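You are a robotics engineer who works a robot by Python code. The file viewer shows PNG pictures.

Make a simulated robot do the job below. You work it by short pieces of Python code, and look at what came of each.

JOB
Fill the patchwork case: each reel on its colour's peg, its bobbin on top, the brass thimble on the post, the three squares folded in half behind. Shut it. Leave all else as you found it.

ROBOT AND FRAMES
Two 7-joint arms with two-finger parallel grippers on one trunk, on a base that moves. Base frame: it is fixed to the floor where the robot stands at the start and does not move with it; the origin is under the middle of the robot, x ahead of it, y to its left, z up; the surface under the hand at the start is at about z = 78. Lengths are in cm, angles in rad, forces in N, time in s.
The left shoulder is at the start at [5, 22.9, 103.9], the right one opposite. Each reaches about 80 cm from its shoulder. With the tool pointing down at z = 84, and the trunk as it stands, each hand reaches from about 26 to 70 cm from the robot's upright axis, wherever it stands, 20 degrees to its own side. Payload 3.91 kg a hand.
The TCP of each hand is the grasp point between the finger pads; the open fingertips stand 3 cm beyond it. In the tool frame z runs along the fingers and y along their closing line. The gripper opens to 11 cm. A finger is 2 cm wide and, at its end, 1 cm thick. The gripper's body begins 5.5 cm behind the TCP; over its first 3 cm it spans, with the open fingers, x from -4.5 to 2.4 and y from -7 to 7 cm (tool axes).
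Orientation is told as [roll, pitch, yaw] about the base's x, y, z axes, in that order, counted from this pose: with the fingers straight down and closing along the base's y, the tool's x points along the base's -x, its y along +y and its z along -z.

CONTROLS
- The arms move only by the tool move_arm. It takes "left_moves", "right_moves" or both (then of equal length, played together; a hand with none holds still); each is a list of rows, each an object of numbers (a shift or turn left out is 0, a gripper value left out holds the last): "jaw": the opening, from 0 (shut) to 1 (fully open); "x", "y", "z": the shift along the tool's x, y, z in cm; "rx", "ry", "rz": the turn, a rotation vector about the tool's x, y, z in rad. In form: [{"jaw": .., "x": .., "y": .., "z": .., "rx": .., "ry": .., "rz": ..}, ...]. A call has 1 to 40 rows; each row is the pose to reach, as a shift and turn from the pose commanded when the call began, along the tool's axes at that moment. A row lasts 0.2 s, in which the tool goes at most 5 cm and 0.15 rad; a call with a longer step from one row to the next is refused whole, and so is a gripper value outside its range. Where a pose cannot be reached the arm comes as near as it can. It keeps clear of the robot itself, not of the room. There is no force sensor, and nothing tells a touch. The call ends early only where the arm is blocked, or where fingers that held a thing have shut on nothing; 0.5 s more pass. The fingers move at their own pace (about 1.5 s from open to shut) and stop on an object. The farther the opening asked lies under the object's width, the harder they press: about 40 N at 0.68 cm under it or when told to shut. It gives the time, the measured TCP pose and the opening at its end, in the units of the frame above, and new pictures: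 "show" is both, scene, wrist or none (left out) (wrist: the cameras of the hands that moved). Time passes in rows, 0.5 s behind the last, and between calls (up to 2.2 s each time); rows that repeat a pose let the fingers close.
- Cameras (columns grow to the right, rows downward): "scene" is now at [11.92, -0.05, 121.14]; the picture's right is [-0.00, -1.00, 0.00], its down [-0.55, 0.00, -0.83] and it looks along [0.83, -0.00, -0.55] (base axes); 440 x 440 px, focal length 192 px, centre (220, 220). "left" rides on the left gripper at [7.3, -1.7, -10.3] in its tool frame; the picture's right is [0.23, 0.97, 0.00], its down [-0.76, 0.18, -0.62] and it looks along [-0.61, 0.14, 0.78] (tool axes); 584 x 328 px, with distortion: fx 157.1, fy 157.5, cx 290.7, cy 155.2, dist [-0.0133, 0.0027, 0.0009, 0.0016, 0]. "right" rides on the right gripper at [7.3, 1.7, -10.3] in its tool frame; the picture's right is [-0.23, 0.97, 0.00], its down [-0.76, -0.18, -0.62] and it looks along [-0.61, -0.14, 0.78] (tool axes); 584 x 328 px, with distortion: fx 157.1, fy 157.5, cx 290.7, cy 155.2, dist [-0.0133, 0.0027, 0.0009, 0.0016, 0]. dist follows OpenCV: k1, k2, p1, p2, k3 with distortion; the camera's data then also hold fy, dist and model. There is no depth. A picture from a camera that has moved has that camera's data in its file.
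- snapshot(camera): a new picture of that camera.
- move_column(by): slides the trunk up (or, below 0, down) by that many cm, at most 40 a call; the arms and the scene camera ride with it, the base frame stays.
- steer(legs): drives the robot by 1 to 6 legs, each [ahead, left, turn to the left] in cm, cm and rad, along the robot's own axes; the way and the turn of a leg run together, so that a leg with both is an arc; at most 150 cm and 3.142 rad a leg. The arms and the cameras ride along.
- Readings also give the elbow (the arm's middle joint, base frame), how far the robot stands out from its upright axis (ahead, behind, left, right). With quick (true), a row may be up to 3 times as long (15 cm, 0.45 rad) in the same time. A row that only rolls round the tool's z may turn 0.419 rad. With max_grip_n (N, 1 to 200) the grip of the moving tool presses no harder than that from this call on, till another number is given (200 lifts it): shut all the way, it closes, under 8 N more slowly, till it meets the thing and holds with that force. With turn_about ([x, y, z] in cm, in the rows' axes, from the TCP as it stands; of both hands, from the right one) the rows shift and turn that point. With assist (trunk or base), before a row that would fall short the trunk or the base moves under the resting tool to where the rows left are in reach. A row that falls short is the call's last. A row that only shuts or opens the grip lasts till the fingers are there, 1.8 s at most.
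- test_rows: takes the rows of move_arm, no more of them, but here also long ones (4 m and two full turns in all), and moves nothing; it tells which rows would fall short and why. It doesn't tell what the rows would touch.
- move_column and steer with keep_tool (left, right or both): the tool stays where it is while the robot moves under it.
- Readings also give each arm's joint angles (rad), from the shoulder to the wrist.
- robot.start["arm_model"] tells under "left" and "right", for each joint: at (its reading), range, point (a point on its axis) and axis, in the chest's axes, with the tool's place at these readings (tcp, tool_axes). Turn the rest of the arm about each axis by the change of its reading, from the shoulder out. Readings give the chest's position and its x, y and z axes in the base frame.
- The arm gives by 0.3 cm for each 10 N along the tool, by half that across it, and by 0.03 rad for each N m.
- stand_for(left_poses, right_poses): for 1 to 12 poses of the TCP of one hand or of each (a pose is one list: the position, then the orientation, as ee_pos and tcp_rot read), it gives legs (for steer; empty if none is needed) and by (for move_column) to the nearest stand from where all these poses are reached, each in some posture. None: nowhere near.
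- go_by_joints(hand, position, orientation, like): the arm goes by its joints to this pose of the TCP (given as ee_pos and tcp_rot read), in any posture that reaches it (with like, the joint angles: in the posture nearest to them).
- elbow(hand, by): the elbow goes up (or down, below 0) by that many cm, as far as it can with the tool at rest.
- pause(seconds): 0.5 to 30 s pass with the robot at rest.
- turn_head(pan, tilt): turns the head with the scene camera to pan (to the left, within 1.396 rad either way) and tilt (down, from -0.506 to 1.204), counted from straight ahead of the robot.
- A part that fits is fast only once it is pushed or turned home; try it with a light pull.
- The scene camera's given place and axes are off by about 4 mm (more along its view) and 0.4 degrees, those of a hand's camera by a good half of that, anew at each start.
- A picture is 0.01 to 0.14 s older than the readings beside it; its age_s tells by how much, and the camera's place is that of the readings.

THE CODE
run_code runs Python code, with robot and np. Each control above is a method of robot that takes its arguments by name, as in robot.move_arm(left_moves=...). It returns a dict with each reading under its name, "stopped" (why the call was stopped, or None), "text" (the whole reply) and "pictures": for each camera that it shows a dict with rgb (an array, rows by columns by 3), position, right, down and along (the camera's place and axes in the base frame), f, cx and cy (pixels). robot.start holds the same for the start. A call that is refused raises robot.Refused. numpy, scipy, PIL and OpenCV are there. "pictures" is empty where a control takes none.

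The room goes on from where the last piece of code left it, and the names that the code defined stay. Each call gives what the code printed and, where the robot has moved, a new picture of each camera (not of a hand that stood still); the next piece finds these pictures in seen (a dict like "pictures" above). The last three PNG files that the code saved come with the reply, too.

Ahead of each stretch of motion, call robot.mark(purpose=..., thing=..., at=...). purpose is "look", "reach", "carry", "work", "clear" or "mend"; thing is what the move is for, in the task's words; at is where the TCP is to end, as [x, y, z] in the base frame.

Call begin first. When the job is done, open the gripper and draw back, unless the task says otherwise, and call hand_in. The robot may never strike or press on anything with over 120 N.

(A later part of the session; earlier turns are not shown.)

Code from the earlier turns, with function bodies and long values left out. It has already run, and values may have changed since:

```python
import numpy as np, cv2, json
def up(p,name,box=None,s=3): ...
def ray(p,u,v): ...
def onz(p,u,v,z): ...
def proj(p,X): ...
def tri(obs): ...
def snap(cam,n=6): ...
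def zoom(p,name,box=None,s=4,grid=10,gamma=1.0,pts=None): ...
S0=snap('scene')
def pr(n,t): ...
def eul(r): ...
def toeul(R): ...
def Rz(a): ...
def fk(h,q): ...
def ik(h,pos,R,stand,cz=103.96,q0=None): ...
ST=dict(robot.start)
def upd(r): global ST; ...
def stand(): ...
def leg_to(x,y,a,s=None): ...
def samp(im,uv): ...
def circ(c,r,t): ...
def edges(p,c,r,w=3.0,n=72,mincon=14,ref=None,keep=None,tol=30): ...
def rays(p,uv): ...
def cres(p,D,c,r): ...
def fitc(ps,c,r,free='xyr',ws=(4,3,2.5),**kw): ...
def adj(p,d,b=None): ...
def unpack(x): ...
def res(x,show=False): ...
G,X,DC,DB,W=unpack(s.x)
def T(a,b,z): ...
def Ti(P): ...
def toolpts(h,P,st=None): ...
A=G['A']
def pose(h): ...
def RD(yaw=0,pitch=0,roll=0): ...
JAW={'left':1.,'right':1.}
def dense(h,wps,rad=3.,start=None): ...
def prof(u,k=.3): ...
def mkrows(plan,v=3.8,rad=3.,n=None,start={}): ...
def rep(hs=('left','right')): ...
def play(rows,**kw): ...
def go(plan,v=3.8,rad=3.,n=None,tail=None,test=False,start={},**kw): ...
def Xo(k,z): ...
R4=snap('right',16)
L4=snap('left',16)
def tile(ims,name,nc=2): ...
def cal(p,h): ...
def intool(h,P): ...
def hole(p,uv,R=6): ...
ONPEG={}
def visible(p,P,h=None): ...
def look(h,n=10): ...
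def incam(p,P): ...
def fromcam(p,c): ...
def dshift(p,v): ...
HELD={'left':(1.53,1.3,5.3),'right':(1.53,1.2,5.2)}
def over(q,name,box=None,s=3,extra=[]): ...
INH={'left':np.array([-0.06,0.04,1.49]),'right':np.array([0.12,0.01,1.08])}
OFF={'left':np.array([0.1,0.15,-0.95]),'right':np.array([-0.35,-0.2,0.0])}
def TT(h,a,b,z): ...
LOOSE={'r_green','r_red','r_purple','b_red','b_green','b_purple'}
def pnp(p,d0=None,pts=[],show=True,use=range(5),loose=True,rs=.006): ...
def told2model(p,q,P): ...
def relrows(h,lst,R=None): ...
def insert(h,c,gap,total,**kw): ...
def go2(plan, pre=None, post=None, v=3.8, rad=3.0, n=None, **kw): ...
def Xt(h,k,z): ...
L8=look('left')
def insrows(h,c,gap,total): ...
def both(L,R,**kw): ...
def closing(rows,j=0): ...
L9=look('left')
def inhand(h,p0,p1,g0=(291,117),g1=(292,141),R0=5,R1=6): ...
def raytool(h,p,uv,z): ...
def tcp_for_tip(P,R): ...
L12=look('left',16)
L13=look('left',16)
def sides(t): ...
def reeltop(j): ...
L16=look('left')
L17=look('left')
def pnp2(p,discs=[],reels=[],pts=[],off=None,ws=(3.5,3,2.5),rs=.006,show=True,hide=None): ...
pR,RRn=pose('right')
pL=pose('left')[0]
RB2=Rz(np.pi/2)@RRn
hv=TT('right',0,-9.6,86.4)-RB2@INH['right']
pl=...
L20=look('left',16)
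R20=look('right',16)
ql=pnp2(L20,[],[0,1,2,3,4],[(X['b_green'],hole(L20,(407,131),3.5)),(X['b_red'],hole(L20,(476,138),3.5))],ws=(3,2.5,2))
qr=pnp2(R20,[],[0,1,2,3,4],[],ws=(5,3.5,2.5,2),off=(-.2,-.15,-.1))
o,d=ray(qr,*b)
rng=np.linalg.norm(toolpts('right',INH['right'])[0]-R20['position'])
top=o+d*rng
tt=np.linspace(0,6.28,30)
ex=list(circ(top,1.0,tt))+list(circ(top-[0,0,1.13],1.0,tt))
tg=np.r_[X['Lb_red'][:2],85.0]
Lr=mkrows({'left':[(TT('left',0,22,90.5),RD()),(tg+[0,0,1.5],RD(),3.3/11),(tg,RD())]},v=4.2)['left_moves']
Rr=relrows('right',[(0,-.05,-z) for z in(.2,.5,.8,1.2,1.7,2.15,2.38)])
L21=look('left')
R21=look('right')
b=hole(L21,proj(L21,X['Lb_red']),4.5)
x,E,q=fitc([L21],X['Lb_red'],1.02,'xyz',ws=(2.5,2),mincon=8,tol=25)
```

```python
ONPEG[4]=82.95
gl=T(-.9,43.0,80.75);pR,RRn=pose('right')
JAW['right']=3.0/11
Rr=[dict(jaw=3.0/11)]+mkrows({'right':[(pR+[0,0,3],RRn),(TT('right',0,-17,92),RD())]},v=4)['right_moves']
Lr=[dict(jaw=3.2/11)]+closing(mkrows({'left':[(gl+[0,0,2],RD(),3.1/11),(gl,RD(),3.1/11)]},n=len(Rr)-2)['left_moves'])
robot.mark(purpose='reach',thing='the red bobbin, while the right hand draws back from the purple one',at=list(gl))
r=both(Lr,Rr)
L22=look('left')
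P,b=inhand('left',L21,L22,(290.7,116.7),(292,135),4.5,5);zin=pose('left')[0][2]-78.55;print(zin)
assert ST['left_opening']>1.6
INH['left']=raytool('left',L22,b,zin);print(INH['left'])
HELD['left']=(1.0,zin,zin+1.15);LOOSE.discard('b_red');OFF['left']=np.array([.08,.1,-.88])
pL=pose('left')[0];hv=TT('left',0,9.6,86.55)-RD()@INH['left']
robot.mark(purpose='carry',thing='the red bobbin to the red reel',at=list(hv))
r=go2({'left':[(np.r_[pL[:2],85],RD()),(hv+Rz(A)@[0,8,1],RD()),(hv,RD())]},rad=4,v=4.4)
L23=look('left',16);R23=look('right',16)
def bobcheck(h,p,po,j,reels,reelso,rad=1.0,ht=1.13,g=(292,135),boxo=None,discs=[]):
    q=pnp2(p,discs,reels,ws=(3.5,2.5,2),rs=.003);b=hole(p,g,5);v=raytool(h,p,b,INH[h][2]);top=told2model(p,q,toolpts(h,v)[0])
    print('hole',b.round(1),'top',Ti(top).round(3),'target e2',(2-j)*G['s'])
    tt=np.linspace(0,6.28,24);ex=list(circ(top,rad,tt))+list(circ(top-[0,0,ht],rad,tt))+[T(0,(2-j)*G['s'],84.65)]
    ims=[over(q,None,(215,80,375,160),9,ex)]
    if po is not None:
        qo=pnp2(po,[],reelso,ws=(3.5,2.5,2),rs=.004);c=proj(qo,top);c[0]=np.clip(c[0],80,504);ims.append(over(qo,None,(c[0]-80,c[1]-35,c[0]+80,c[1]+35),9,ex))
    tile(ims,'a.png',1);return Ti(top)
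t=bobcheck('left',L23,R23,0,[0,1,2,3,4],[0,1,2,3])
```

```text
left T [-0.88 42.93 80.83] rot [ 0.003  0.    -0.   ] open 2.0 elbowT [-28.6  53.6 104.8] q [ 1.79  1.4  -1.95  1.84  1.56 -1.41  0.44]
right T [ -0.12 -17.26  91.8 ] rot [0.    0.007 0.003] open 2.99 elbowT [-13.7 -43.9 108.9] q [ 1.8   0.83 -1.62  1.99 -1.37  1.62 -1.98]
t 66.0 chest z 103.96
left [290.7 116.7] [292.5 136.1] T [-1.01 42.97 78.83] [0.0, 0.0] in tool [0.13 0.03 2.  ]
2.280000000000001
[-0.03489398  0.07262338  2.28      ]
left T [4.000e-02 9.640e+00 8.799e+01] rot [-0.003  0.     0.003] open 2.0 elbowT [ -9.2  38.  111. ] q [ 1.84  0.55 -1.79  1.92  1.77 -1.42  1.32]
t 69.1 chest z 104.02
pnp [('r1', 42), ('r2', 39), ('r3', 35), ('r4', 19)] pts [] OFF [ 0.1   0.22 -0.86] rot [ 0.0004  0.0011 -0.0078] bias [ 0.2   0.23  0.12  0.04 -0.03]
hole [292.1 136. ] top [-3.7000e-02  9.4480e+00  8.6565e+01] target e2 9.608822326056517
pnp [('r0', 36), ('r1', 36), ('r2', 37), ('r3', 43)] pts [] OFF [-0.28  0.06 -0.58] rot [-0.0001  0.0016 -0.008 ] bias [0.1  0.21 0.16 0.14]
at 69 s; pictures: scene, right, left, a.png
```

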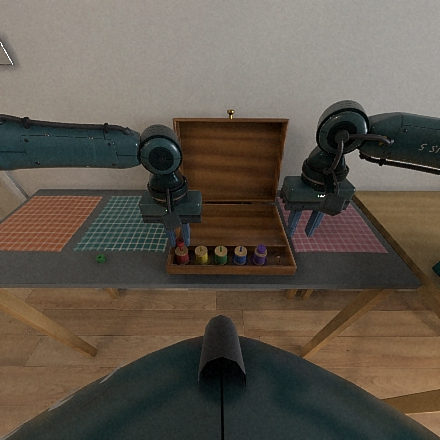

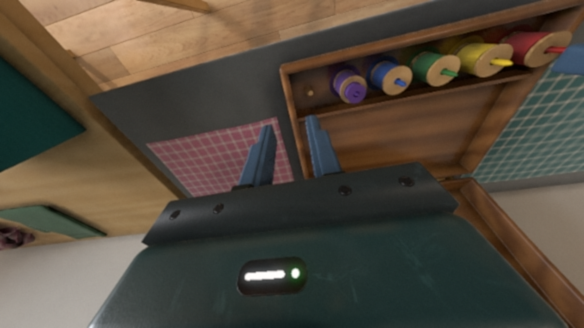

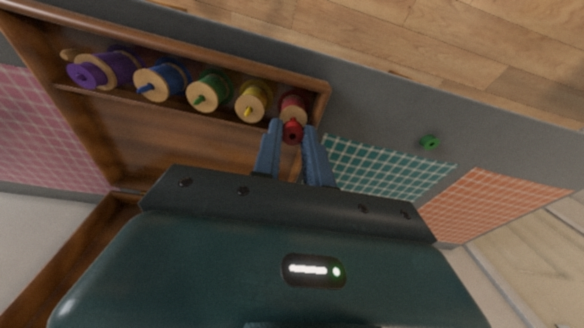

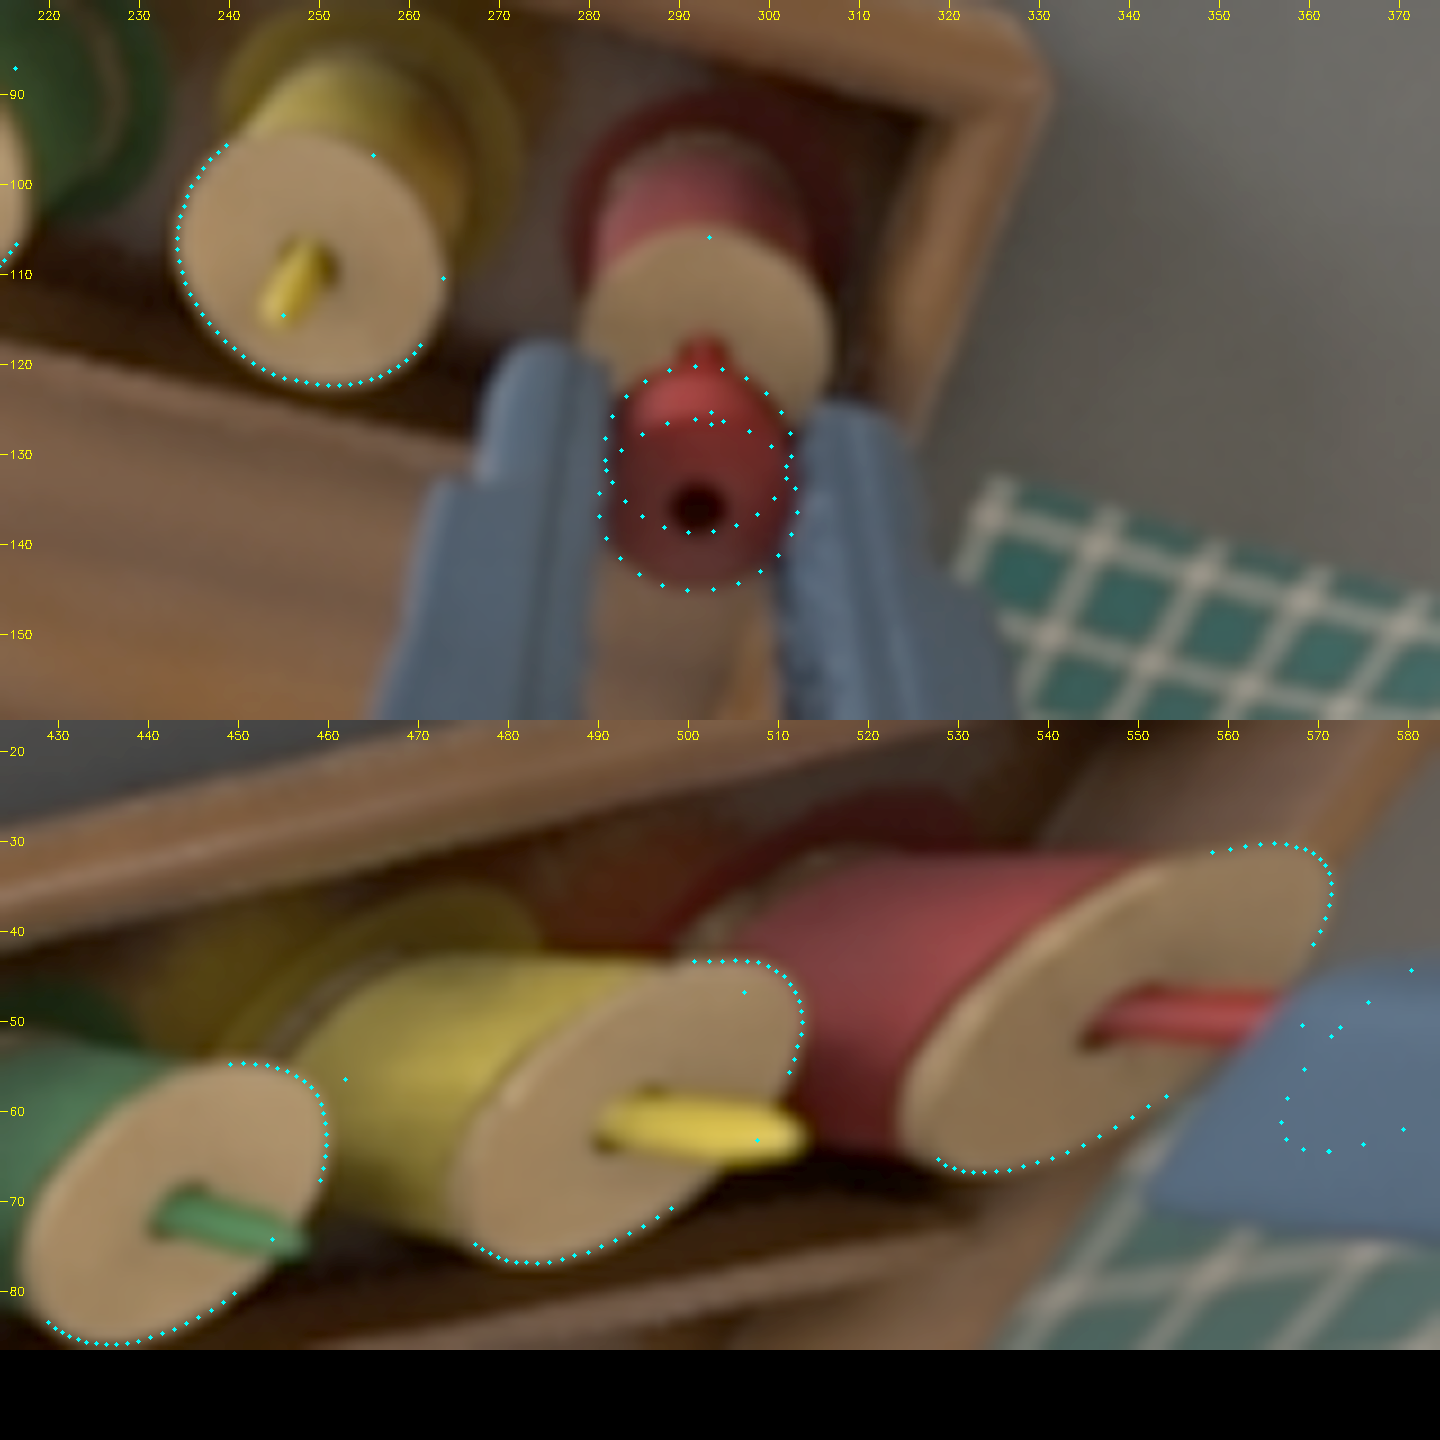

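```python
def bobdown(h,c,total,gap=.8):
    zs=[gap*.3,gap-.15,gap+.2,gap+.6,(gap+.6+total)/2,total-.12,total]
    return relrows(h,[(c[0],c[1],-z) for z in zs])
robot.mark(purpose='carry',thing='the red bobbin down onto the red reel',at=list(pose('left')[0]-[0,0,2.47]))
r=play({'left_moves':bobdown('left',(.08,.12),2.47)})
L24=look('left');R24=look('right')
tile([zoom(L24,None,(215,90,375,160),9,10,.6),zoom(R24,None,(424,15,584,85),9,10,.7)],'a.png',1)
```

```text
left T [ 0.2   9.78 85.49] rot [-0.003  0.     0.002] open 2.0 elbowT [ -9.   38.  110.1] q [ 1.82  0.55 -1.84  1.92  1.72 -1.37  1.32]
t 70.8 chest z 103.97
at 71 s; pictures: scene, left, a.png
```

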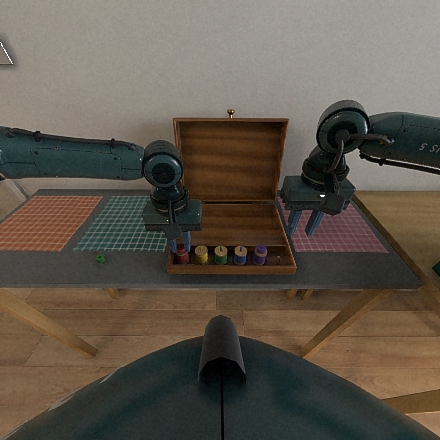

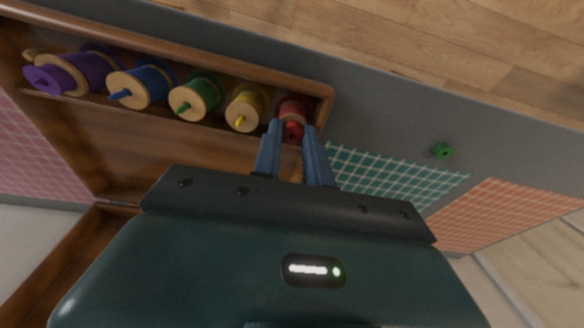

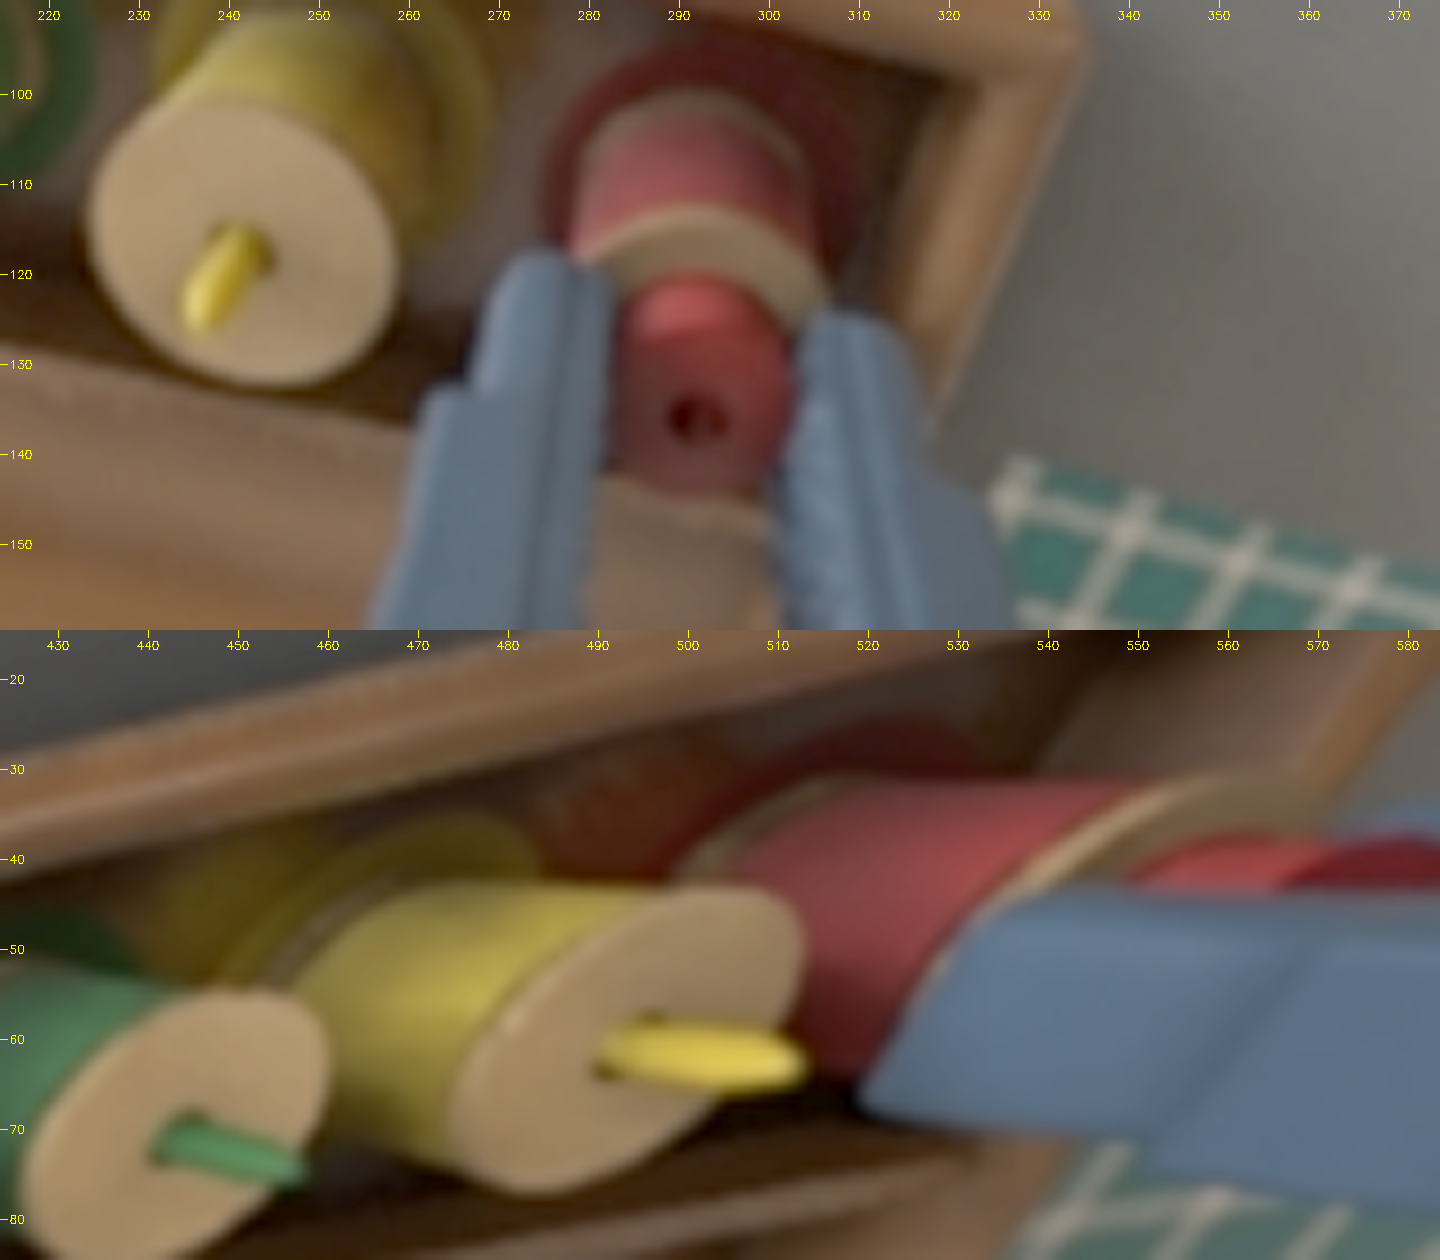

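```python
HELD['left']=None
pL=pose('left')[0];gl=T(.52,31.13,80.78)
robot.mark(purpose='reach',thing='the green bobbin',at=list(gl))
r=go2({'left':[(pL+[0,0,3],RD()),(gl+Rz(A)@[0,-8,7],RD(),3.3/11),(gl+[0,0,3.5],RD()),(gl,RD())]},pre={'left':2.9/11},post={'left':0},rad=2.5,v=3.8)
L25=look('left');b=hole(L25,(292,135),5);zin=pose('left')[0][2]-78.58;print(b,zin)
assert ST['left_opening']>1.6
INH['left']=raytool('left',L25,b,zin);print(INH['left'])
HELD['left']=(1.0,zin,zin+1.15);LOOSE.discard('b_green')
pL=pose('left')[0];hv=TT('left',0,0,86.55)-RD()@INH['left']
robot.mark(purpose='carry',thing='the green bobbin to the green reel',at=list(hv))
r=go2({'left':[(np.r_[pL[:2],86],RD()),(hv+Rz(A)@[0,16,1.3],RD()),(hv+Rz(A)@[0,3,1.],RD()),(hv,RD())]},rad=4,v=4.2)
L26=look('left',16);R26=look('right',16)
t=bobcheck('left',L26,R26,2,[0,1,2,3,4],[2,3,4])
```

```text
left T [ 0.45 31.13 80.83] rot [0.002 0.    0.001] open 1.98 elbowT [-21.4  50.8 106.1] q [ 1.78  1.14 -1.95  1.97  1.57 -1.36  0.8 ]
t 74.9 chest z 103.89
[291.62722614 136.43493441] 2.25
[-0.06807632  0.04356585  2.25      ]
left T [1.000e-02 4.000e-02 8.793e+01] rot [0.    0.    0.001] open 1.98 elbowT [ -6.   29.2 111.3] q [ 1.82  0.25 -1.76  1.73  1.8  -1.41  1.44]
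t 78.0 chest z 104.0
pnp [('r0', 29), ('r1', 20), ('r3', 36), ('r4', 16)] pts [] OFF [ 0.13  0.19 -0.98] rot [ 0.      0.0022 -0.0085] bias [ 0.07  0.37  0.2   0.12 -0.04]
hole [291.8 136.5] top [-5.9000e-02 -1.0400e-01  8.6657e+01] target e2 0.0
pnp [('r2', 28), ('r3', 38), ('r4', 26)] pts [] OFF [-0.28 -0.03 -0.43] rot [-0.0001  0.0006 -0.002 ] bias [0.13 0.2  0.12]
at 78 s; pictures: scene, left, a.png
```

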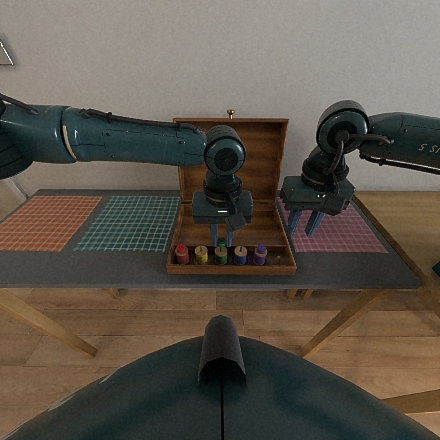

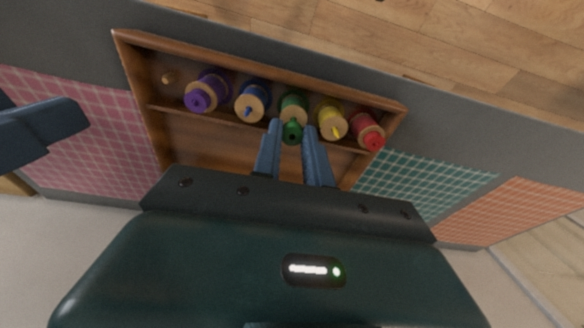

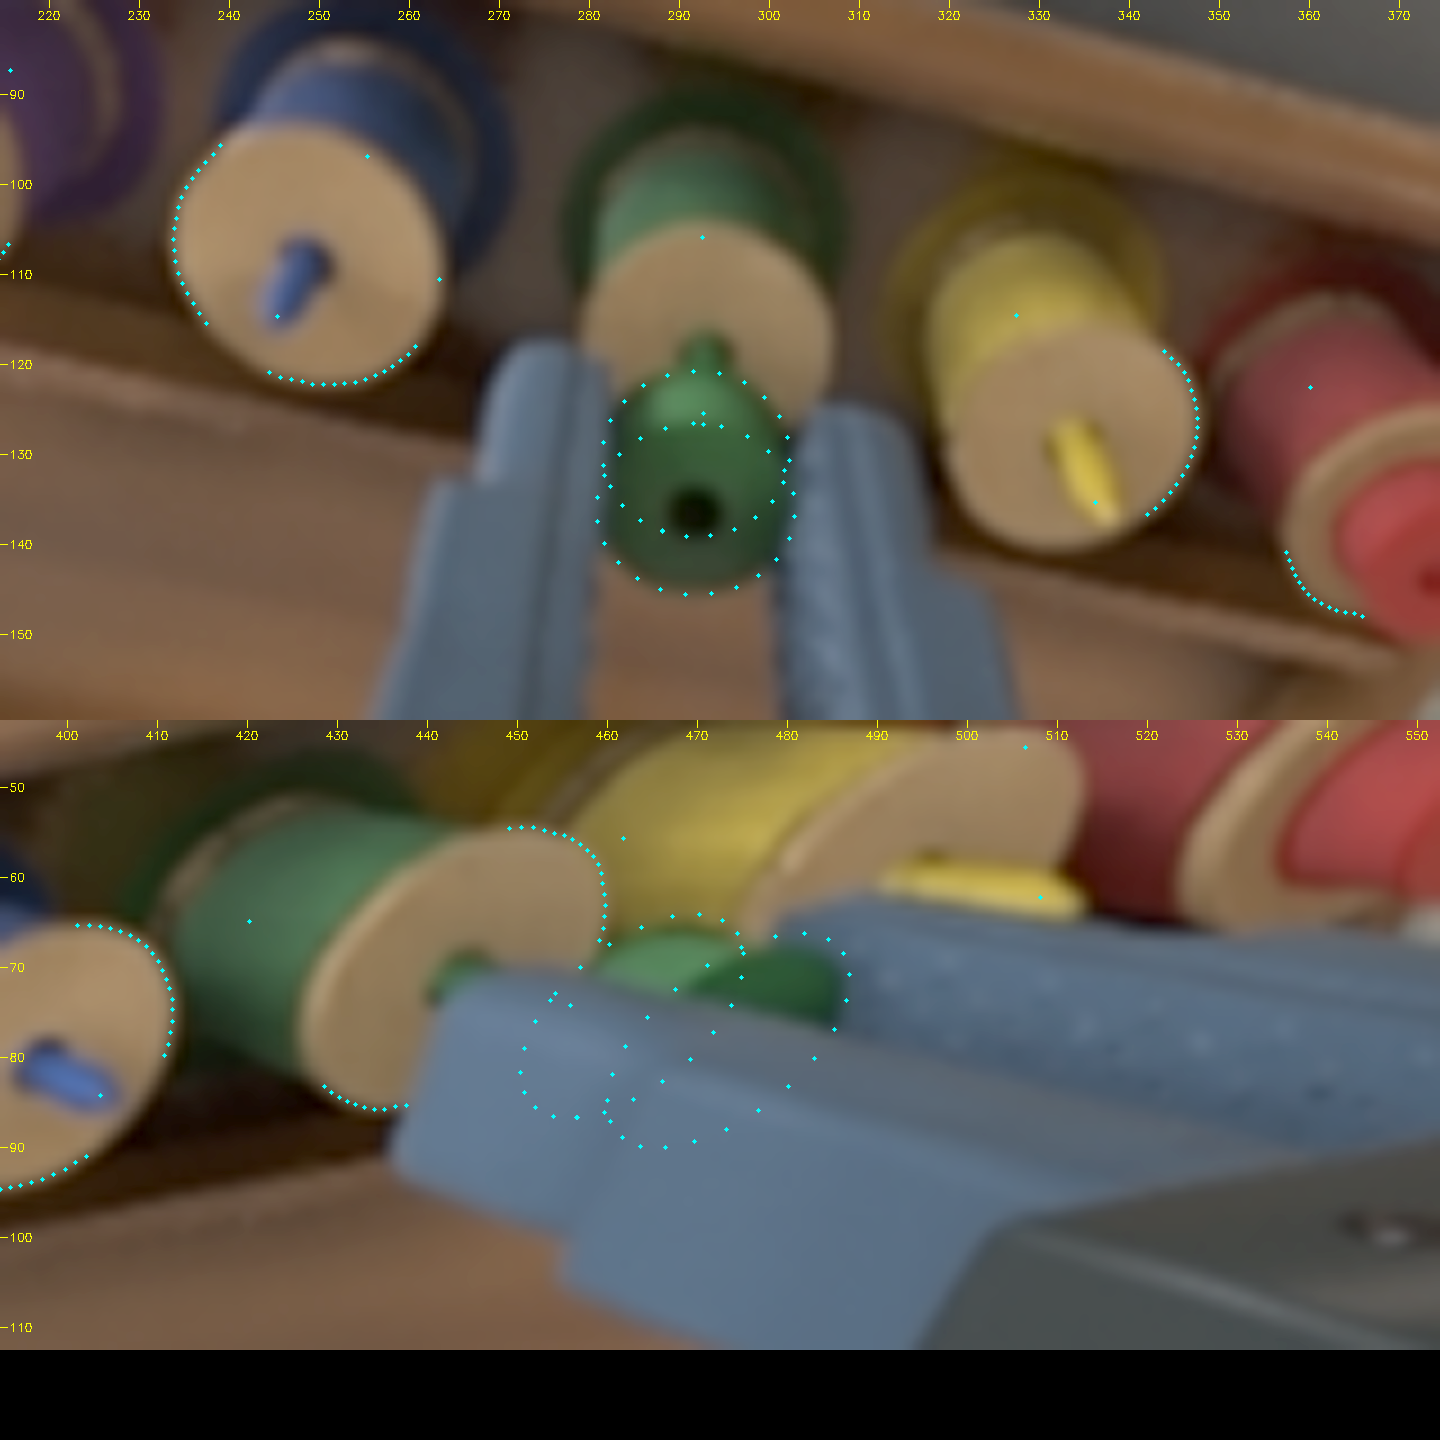

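```python
robot.mark(purpose='carry',thing='the green bobbin down onto the green reel',at=list(pose('left')[0]-[0,0,2.47]))
r=play({'left_moves':bobdown('left',(-.02,.1),2.47)})
L27=look('left');R27=look('right');S5=snap('scene')
tile([zoom(L27,None,(215,90,375,160),9,10,.6),zoom(R27,None,(380,40,540,110),9,10,.7)],'a.png',1)
zoom(L21,'b.png',(0,150,160,290),8,10,.55)
zoom(S0,'c.png',(60,280,380,400),4.5,10,.6)
```

```text
left T [6.000e-02 1.800e-01 8.549e+01] rot [0.    0.    0.001] open 1.98 elbowT [ -5.8  29.1 110.4] q [ 1.8   0.25 -1.81  1.73  1.76 -1.36  1.44]
t 79.7 chest z 104.01
at 80 s; pictures: scene, left, a.png, b.png, c.png
```

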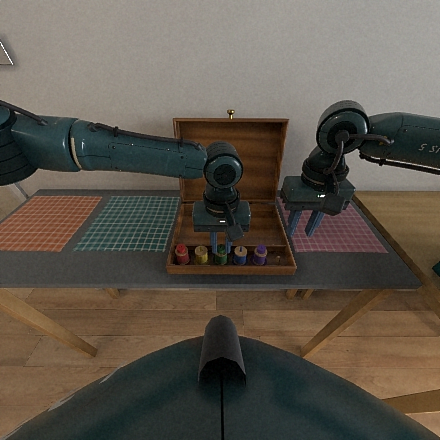

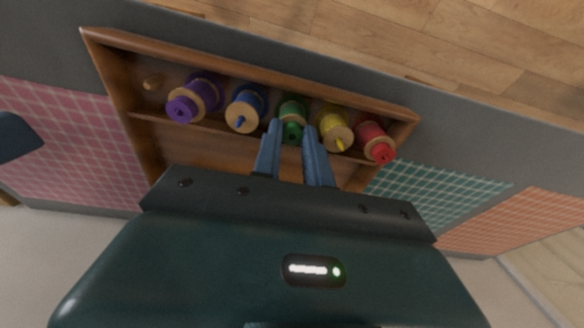

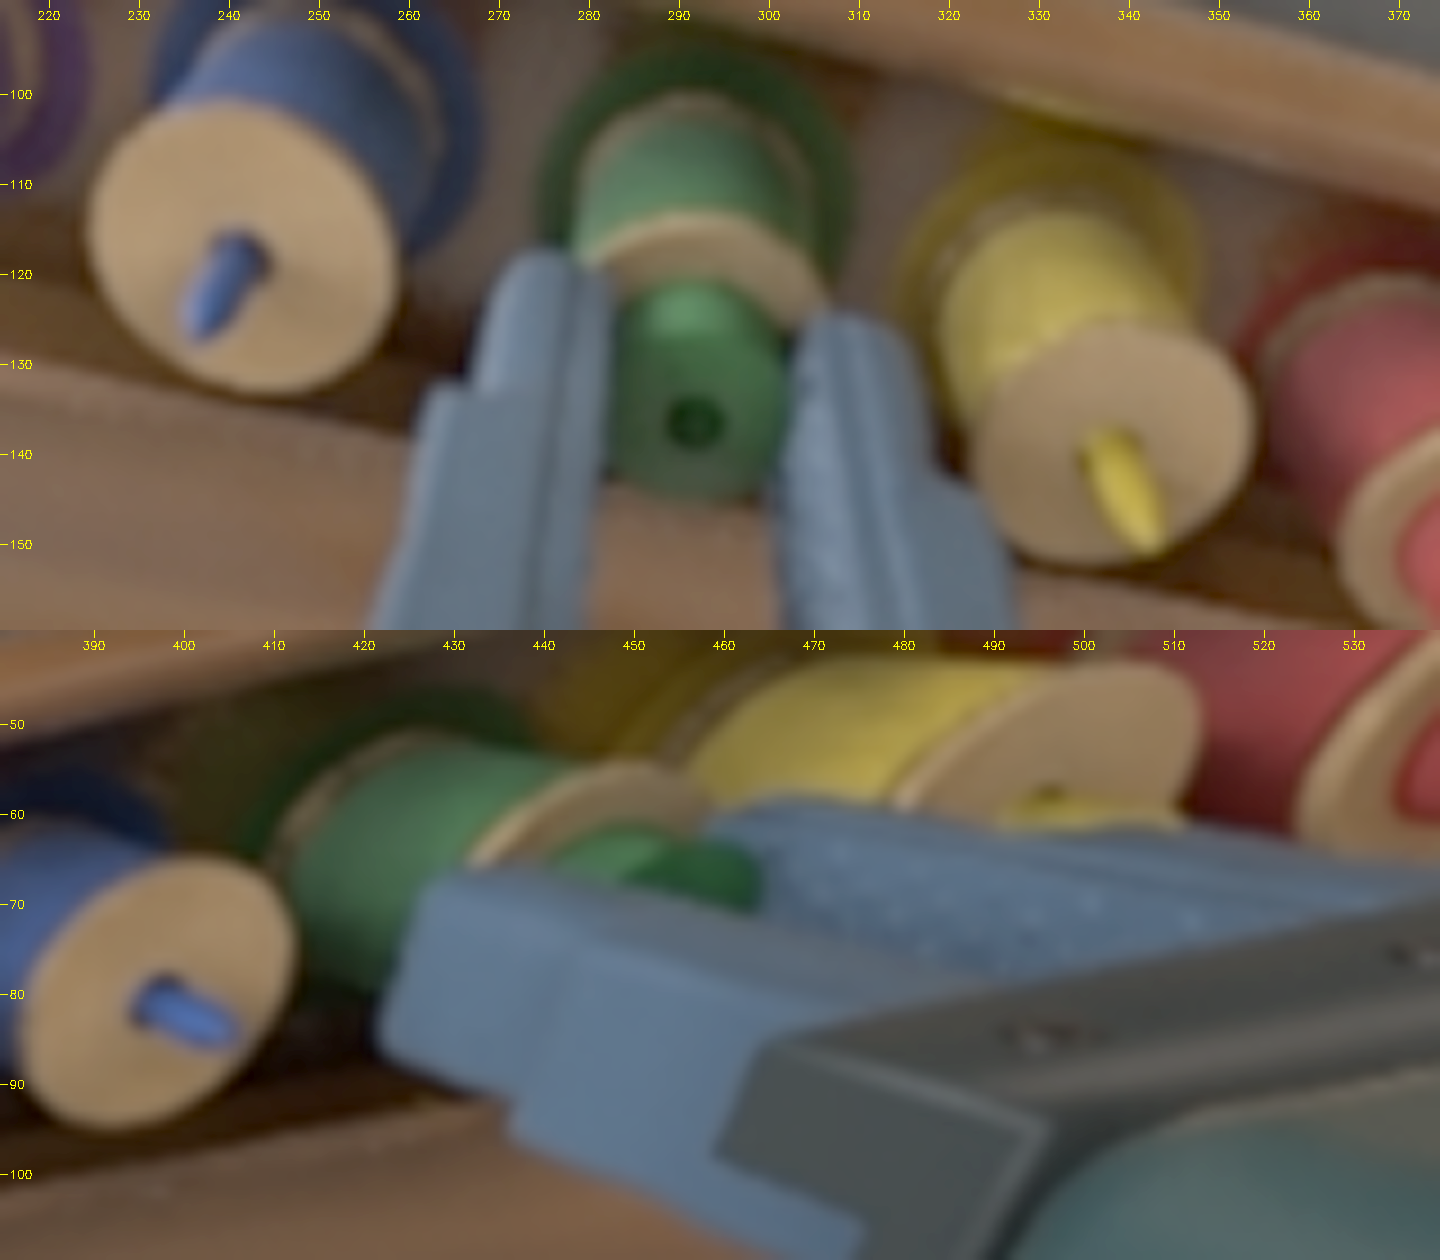

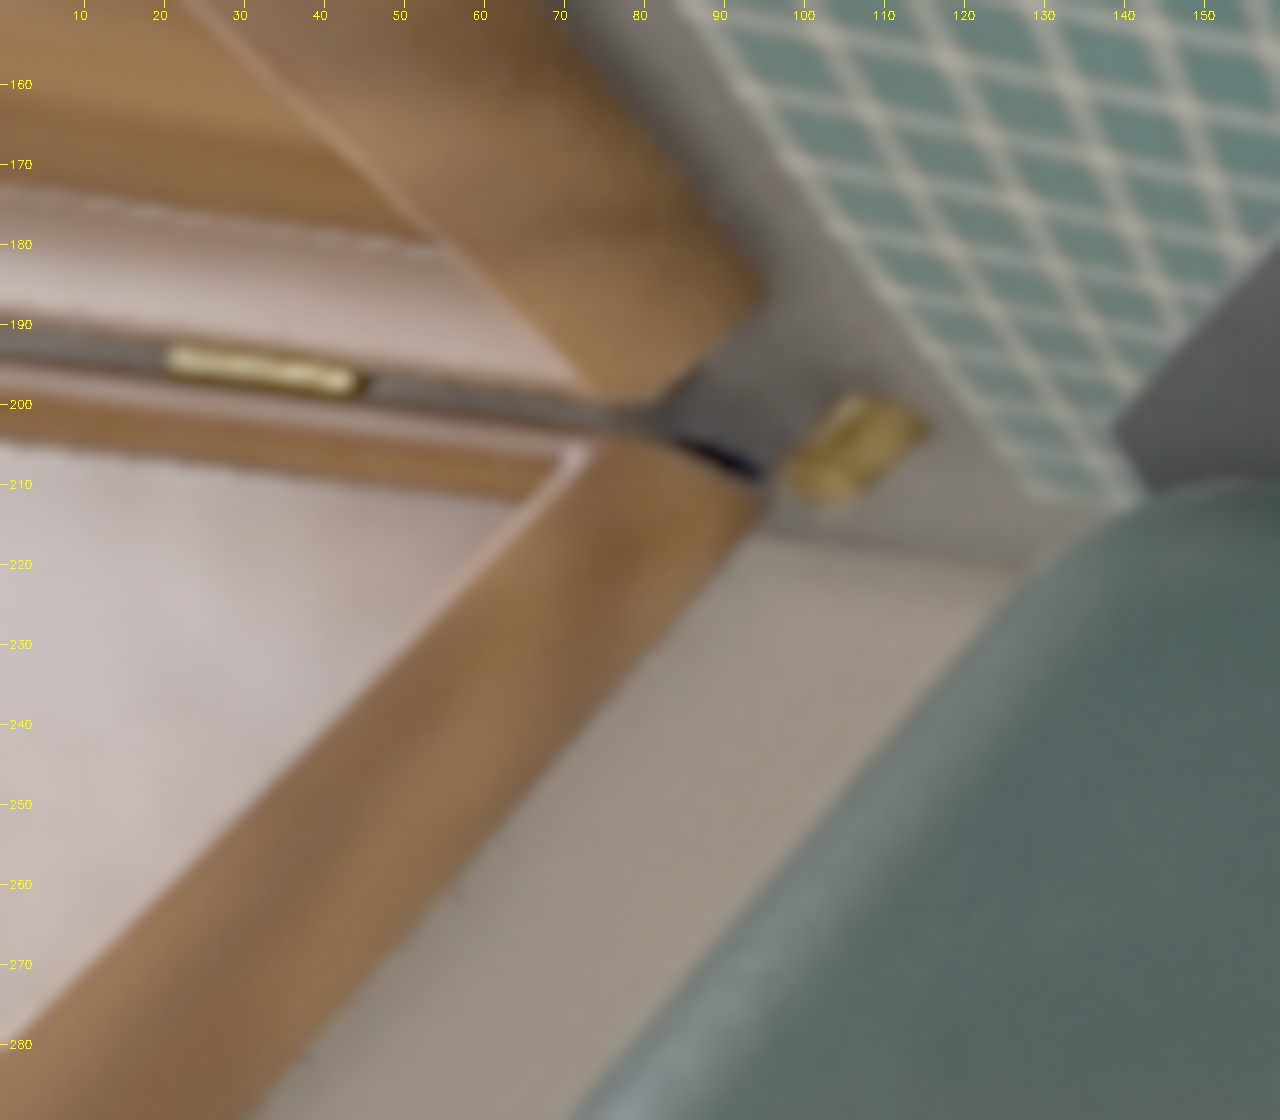

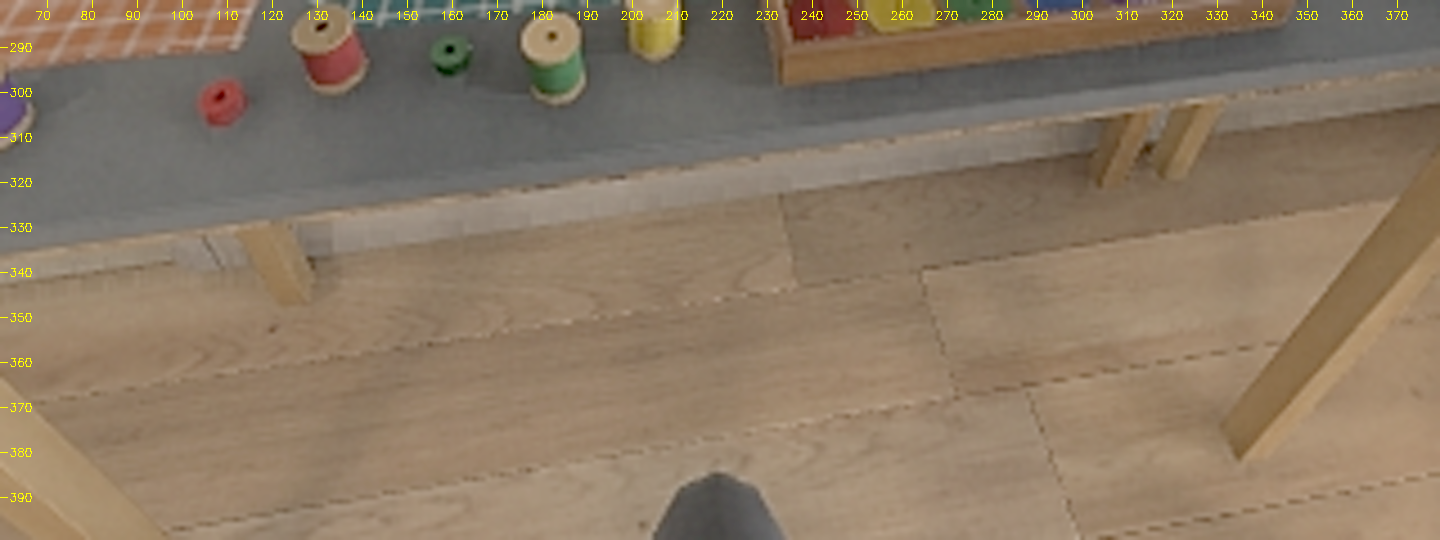

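```python
def fixoff(p,off):
    q=dict(p);q['position']=p['position']-Rz(A)@np.array(off);return q
def line2d(obs):
    M=[];b=[]
    for p,u,v in obs:
        o,d=ray(p,u,v);o=Ti(o);d=Rz(A).T@d;n=np.array([-d[2],d[0]]);n/=np.linalg.norm(n);M.append(n);b.append(n@o[[0,2]])
    x=np.linalg.lstsq(np.array(M),np.array(b),rcond=None)[0];return x.round(2),(np.array(M)@x-b).round(2)
L21m=fixoff(L21,[0,.25,-.85]);L4m=fixoff(cal(L4,'left'),[.12,.15,-.9]);R4m=fixoff(cal(R4,'right'),[-.28,-.2,-.1]);L12m=fixoff(L12,[0,.3,-.85]);R20m=fixoff(R20,[-.1,-.1,-.2])
print('hinge',line2d([(W['S3'],200,202),(W['S3'],256,202),(L21m,33,195.7),(L4m,88,181.5),(R4m,537.5,185.3),(W['L3'],144.5,141),(W['L3'],227,155.5),(W['L0'],98,156.5),(W['S0'],237,230)]))
def onplane(p,u,v,ax,val):
    o,d=ray(p,u,v);o=Ti(o);d=Rz(A).T@d;return (o+d*(val-o[ax])/d[ax]).round(2)
for n,uv in dict(lidback=(95.5,212),lidrim=(76,204),basetop=(80,199.5),basebot=(96,186),lidback2=(32,289),lidrim2=(0,280)).items(): print(n,onplane(L21m,*uv,1,12.79))
print('lid back L12',onplane(L12m,36,187,1,12.79),onplane(L12m,0,219,1,12.79))
print('thimble top',Ti(tri([(L21m,101,209.5),(L12m,44,186),(W['S0'],217,227),(W['L3'],254.3,170),(W['S1'],74.5,231.7)])[0]))
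print('thimble base',onplane(L21m,110,201,2,78.2),onplane(L12m,56,178.7,2,78.2))
print('blue',onplane(L12m,38,189.5,2,78.6),onplane(L21m,89,206,2,78.3))
print('yellow',onplane(W['L0'],135.5,159.3,2,78.8),onplane(W['S3'],241,202.5,2,78.8))
print('skirting',onplane(W['S0'],150,333.5,2,0),onplane(W['S0'],280,317,2,0),'far edge',onplane(W['S3'],150,189.5,2,78.2),onplane(L21m,110,218.5,2,78.2))
print('front edge',onplane(W['S3'],150,283.5,2,78.2),onplane(W['S3'],350,285,2,78.2))
for uv in [(230.5,108.7),(230.5,114),(230.5,117.5),(226.5,110.7),(234.5,110.7)]: print(uv,onplane(W['S3'],*uv,0,28.16))
```

```text
hinge (array([20.8 , 81.09]), array([-0.17, -0.2 ,  0.29, -0.09, -0.04,  0.04,  0.11,  0.09, -0.03]))
lidback [24.25 12.79 80.54]
lidrim [20.25 12.79 81.54]
basetop [20.05 12.79 80.84]
basebot [19.94 12.79 78.13]
lidback2 [26.73 12.79 90.61]
lidrim2 [22.04 12.79 90.61]
lid back L12 [24.07 12.79 80.22] [25.57 12.79 85.41]
thimble top [24.75712425 13.03792501 79.96328741]
thimble base [24.19 13.25 78.2 ] [23.84 13.92 78.2 ]
blue [27.7   9.05 78.6 ] [26.9   8.47 78.3 ]
yellow [22.9  -6.08 78.8 ] [23.81 -7.1  78.8 ]
skirting [32.35 53.39 -0.  ] [ 31.34 -28.51   0.  ] far edge [32.58 26.87 78.2 ] [31.39 10.21 78.2 ]
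front edge [-6.31 16.57 78.2 ] [ -6.68 -30.08  78.2 ]
(230.5, 108.7) [ 28.16  -2.52 106.66]
(230.5, 114) [ 28.16  -2.57 105.4 ]
(230.5, 117.5) [ 28.16  -2.61 104.54]
(226.5, 110.7) [ 28.16  -1.47 106.19]
(234.5, 110.7) [ 28.16  -3.6  106.19]
at 80 s; pictures: none, as the robot has not moved
```

```python
HG=np.array([20.5,81.15]);KR=26.15;K0=np.radians(4.5)
def knobpose(phi,th,off=np.zeros(3),zc=2.3):
    a=np.radians(phi)+K0;c=T(*(np.array([HG[0]-KR*np.cos(a),-2.54,HG[1]+KR*np.sin(a)])+off));R=RD(pitch=-np.radians(th));return c-zc*R[:,2],R
def Tstand(a,b,psi): p=T(a,b,0);return np.array([p[0],p[1],A+psi])
st=Tstand(-36,.5,-.2)
q=ST['right_joint angles']
for phi in(102.5,80,60,40,20,2):
    p,R=knobpose(phi,8+32*phi/102.5);q,e,pts=ik('right',p,R,st,q0=q);print(phi,q.round(2),round(e,2),Ti(pts[3]).round(1),Ti(pts[5]).round(1))
q=ST['left_joint angles']
for P,th in[((24.4,13.1,78),5),((27.3,8.7,77.7),12),((23.5,-6.5,77.7),3),((23.5,-6.5,88),3),((0,20,77.7),12),((0,-14.4,80),5),((0,-4.8,83),12)]:
    R=RD(pitch=-np.radians(th));q,e,pts=ik('left',tcp_for_tip(T(*P),R),R,st,q0=q);print(P,q.round(2),round(e,2),Ti(pts[3]).round(1),Ti(pts[5]).round(1))
def ride(P,s0,s1): 
    P=np.array(P,float);v=Rz(s1[2]-s0[2])@(P-[s0[0],s0[1],0]);return v+[s1[0],s1[1],0]
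w=ride(T(16,26,94),st,stand());print(Ti(w))
```

```text
102.5 [ 2.   -0.13 -1.64  0.85 -1.67  1.26 -2.3 ] 0.0 [ -7.2 -22.5 116.4] [ 14.4  -2.5 122.5]
80 [ 2.1   0.04 -1.59  1.28 -1.56  1.44 -2.07] 0.0 [ -9.3 -27.6 119.7] [  6.4  -2.5 125. ]
60 [ 2.13  0.15 -1.56  1.6  -1.46  1.51 -1.86] 0.0 [-10.5 -30.6 120.5] [ -0.3  -2.5 123.8]
40 [ 2.11  0.2  -1.56  1.87 -1.39  1.49 -1.66] 0.0 [-10.5 -32.2 119.7] [ -5.6  -2.5 119.4]
20 [ 2.01  0.19 -1.63  2.05 -1.42  1.41 -1.49] 0.0 [ -9.1 -32.3 117. ] [ -8.5  -2.5 112.6]
2 [ 1.87  0.15 -1.76  2.1  -1.53  1.32 -1.41] 0.0 [ -7.2 -31.6 112.8] [ -8.7  -2.5 105.2]
(24.4, 13.1, 78) [ 1.7   0.66 -1.92  1.36  1.67 -1.28  0.88] 0.0 [  2.   34.  106.7] [22.5 13.1 99.9]
(27.3, 8.7, 77.7) [ 1.69  0.54 -1.93  1.28  1.58 -1.19  0.96] 0.0 [  3.2  30.4 106.4] [22.7  8.7 99.2]
(23.5, -6.5, 77.7) [ 1.61  0.1  -1.84  0.89  1.73 -1.36  0.98] 0.0 [  4.1  16.9 104.7] [22.4 -6.5 99.7]
(23.5, -6.5, 88) [ 1.77  0.1  -1.78  0.88  1.8  -1.53  0.96] 0.0 [  3.6  17.  109.8] [ 22.4  -6.5 110. ]
(0, 20, 77.7) [ 1.5   1.31 -1.72  2.49  1.2  -1.43  1.42] 0.51 [-11.1  48.9 103. ] [-3.9 19.9 99.2]
(0, -14.4, 80) [ 1.52  0.04 -1.58  1.67  1.43 -1.59  1.82] 0.0 [  3.7  15.1 102.2] [ -1.9 -14.4 101.9]
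(0, -4.8, 83) [ 1.59  0.33 -1.57  2.07  1.39 -1.65  1.93] 0.0 [  4.5  23.9 104.4] [ -4.6  -4.8 104.5]
[ 5.21854883 35.8424516  94.        ]
at 80 s; pictures: none, as the robot has not moved
```

```python
HELD['left']=None
pL=pose('left')[0]
robot.mark(purpose='clear',thing='the green bobbin',at=list(w))
r=go2({'left':[(pL+[0,0,4.5],RD()),(w,RD(yaw=.2,pitch=-.12),3.4/11)]},pre={'left':2.9/11},rad=3,v=4.4)
p,R=knobpose(102.5,40,np.array([-.2,-.1,-.25]));hv=p-5*R[:,2]
robot.mark(purpose='reach',thing="the knob of the case's lid",at=list(hv))
r=upd(robot.steer(legs=[leg_to(*st)]));print(stand(),Ti(np.r_[stand()[:2],0]));rep()
pR=pose('right')[0]
pl={'right':[(T(6,-14,106),RD(pitch=-.35,yaw=-.1),4/11),(hv-4*R[:,2]+[0,0,.5],R,4.4/11),(hv,R)]}
go(pl,test=True)
r=go2(pl,rad=5,v=4.2)
R28=look('right',16);L28=look('left',16);S6=snap('scene',12)
zoom(R28,'a.png',(170,50,420,190),5.5,10,.7,proj(R28,[X['knob'],X['l_l'],X['l_r']]));zoom(L28,'b.png',(40,60,300,220),5.5,10,.6)
```

```text
left T [ 5.21 35.84 93.92] rot [-0.    -0.117  0.202] open 3.46 elbowT [-22.5  51.  109.3] q [ 1.98  1.16 -1.81  1.78  1.68 -1.6   0.81]
t 83.5 chest z 104.02
[ 11.08       -20.14        -0.06594952] [-36.01086747   0.48873625   0.        ]
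left T [15.94 26.03 93.94] rot [ 0.    -0.117  0.001] open 3.46 elbowT [ -8.1  46.4 109.3] q [ 1.98  1.16 -1.81  1.78  1.68 -1.6   0.81]
right T [  0.14 -24.91  91.81] rot [ 0.     0.007 -0.198] open 2.99 elbowT [-18.5 -48.3 109. ] q [ 1.8   0.83 -1.62  1.99 -1.38  1.62 -1.98]
every row is in reach
right T [ 23.2  -2.6 111.5] rot [-0.002 -0.7    0.001] open 4.29 elbowT [ -7.9 -24.5 117.9] q [ 2.03 -0.06 -1.53  1.   -1.73  1.38 -2.23]
t 88.3 chest z 104.12
at 88 s; pictures: scene, right, left, a.png, b.png
```

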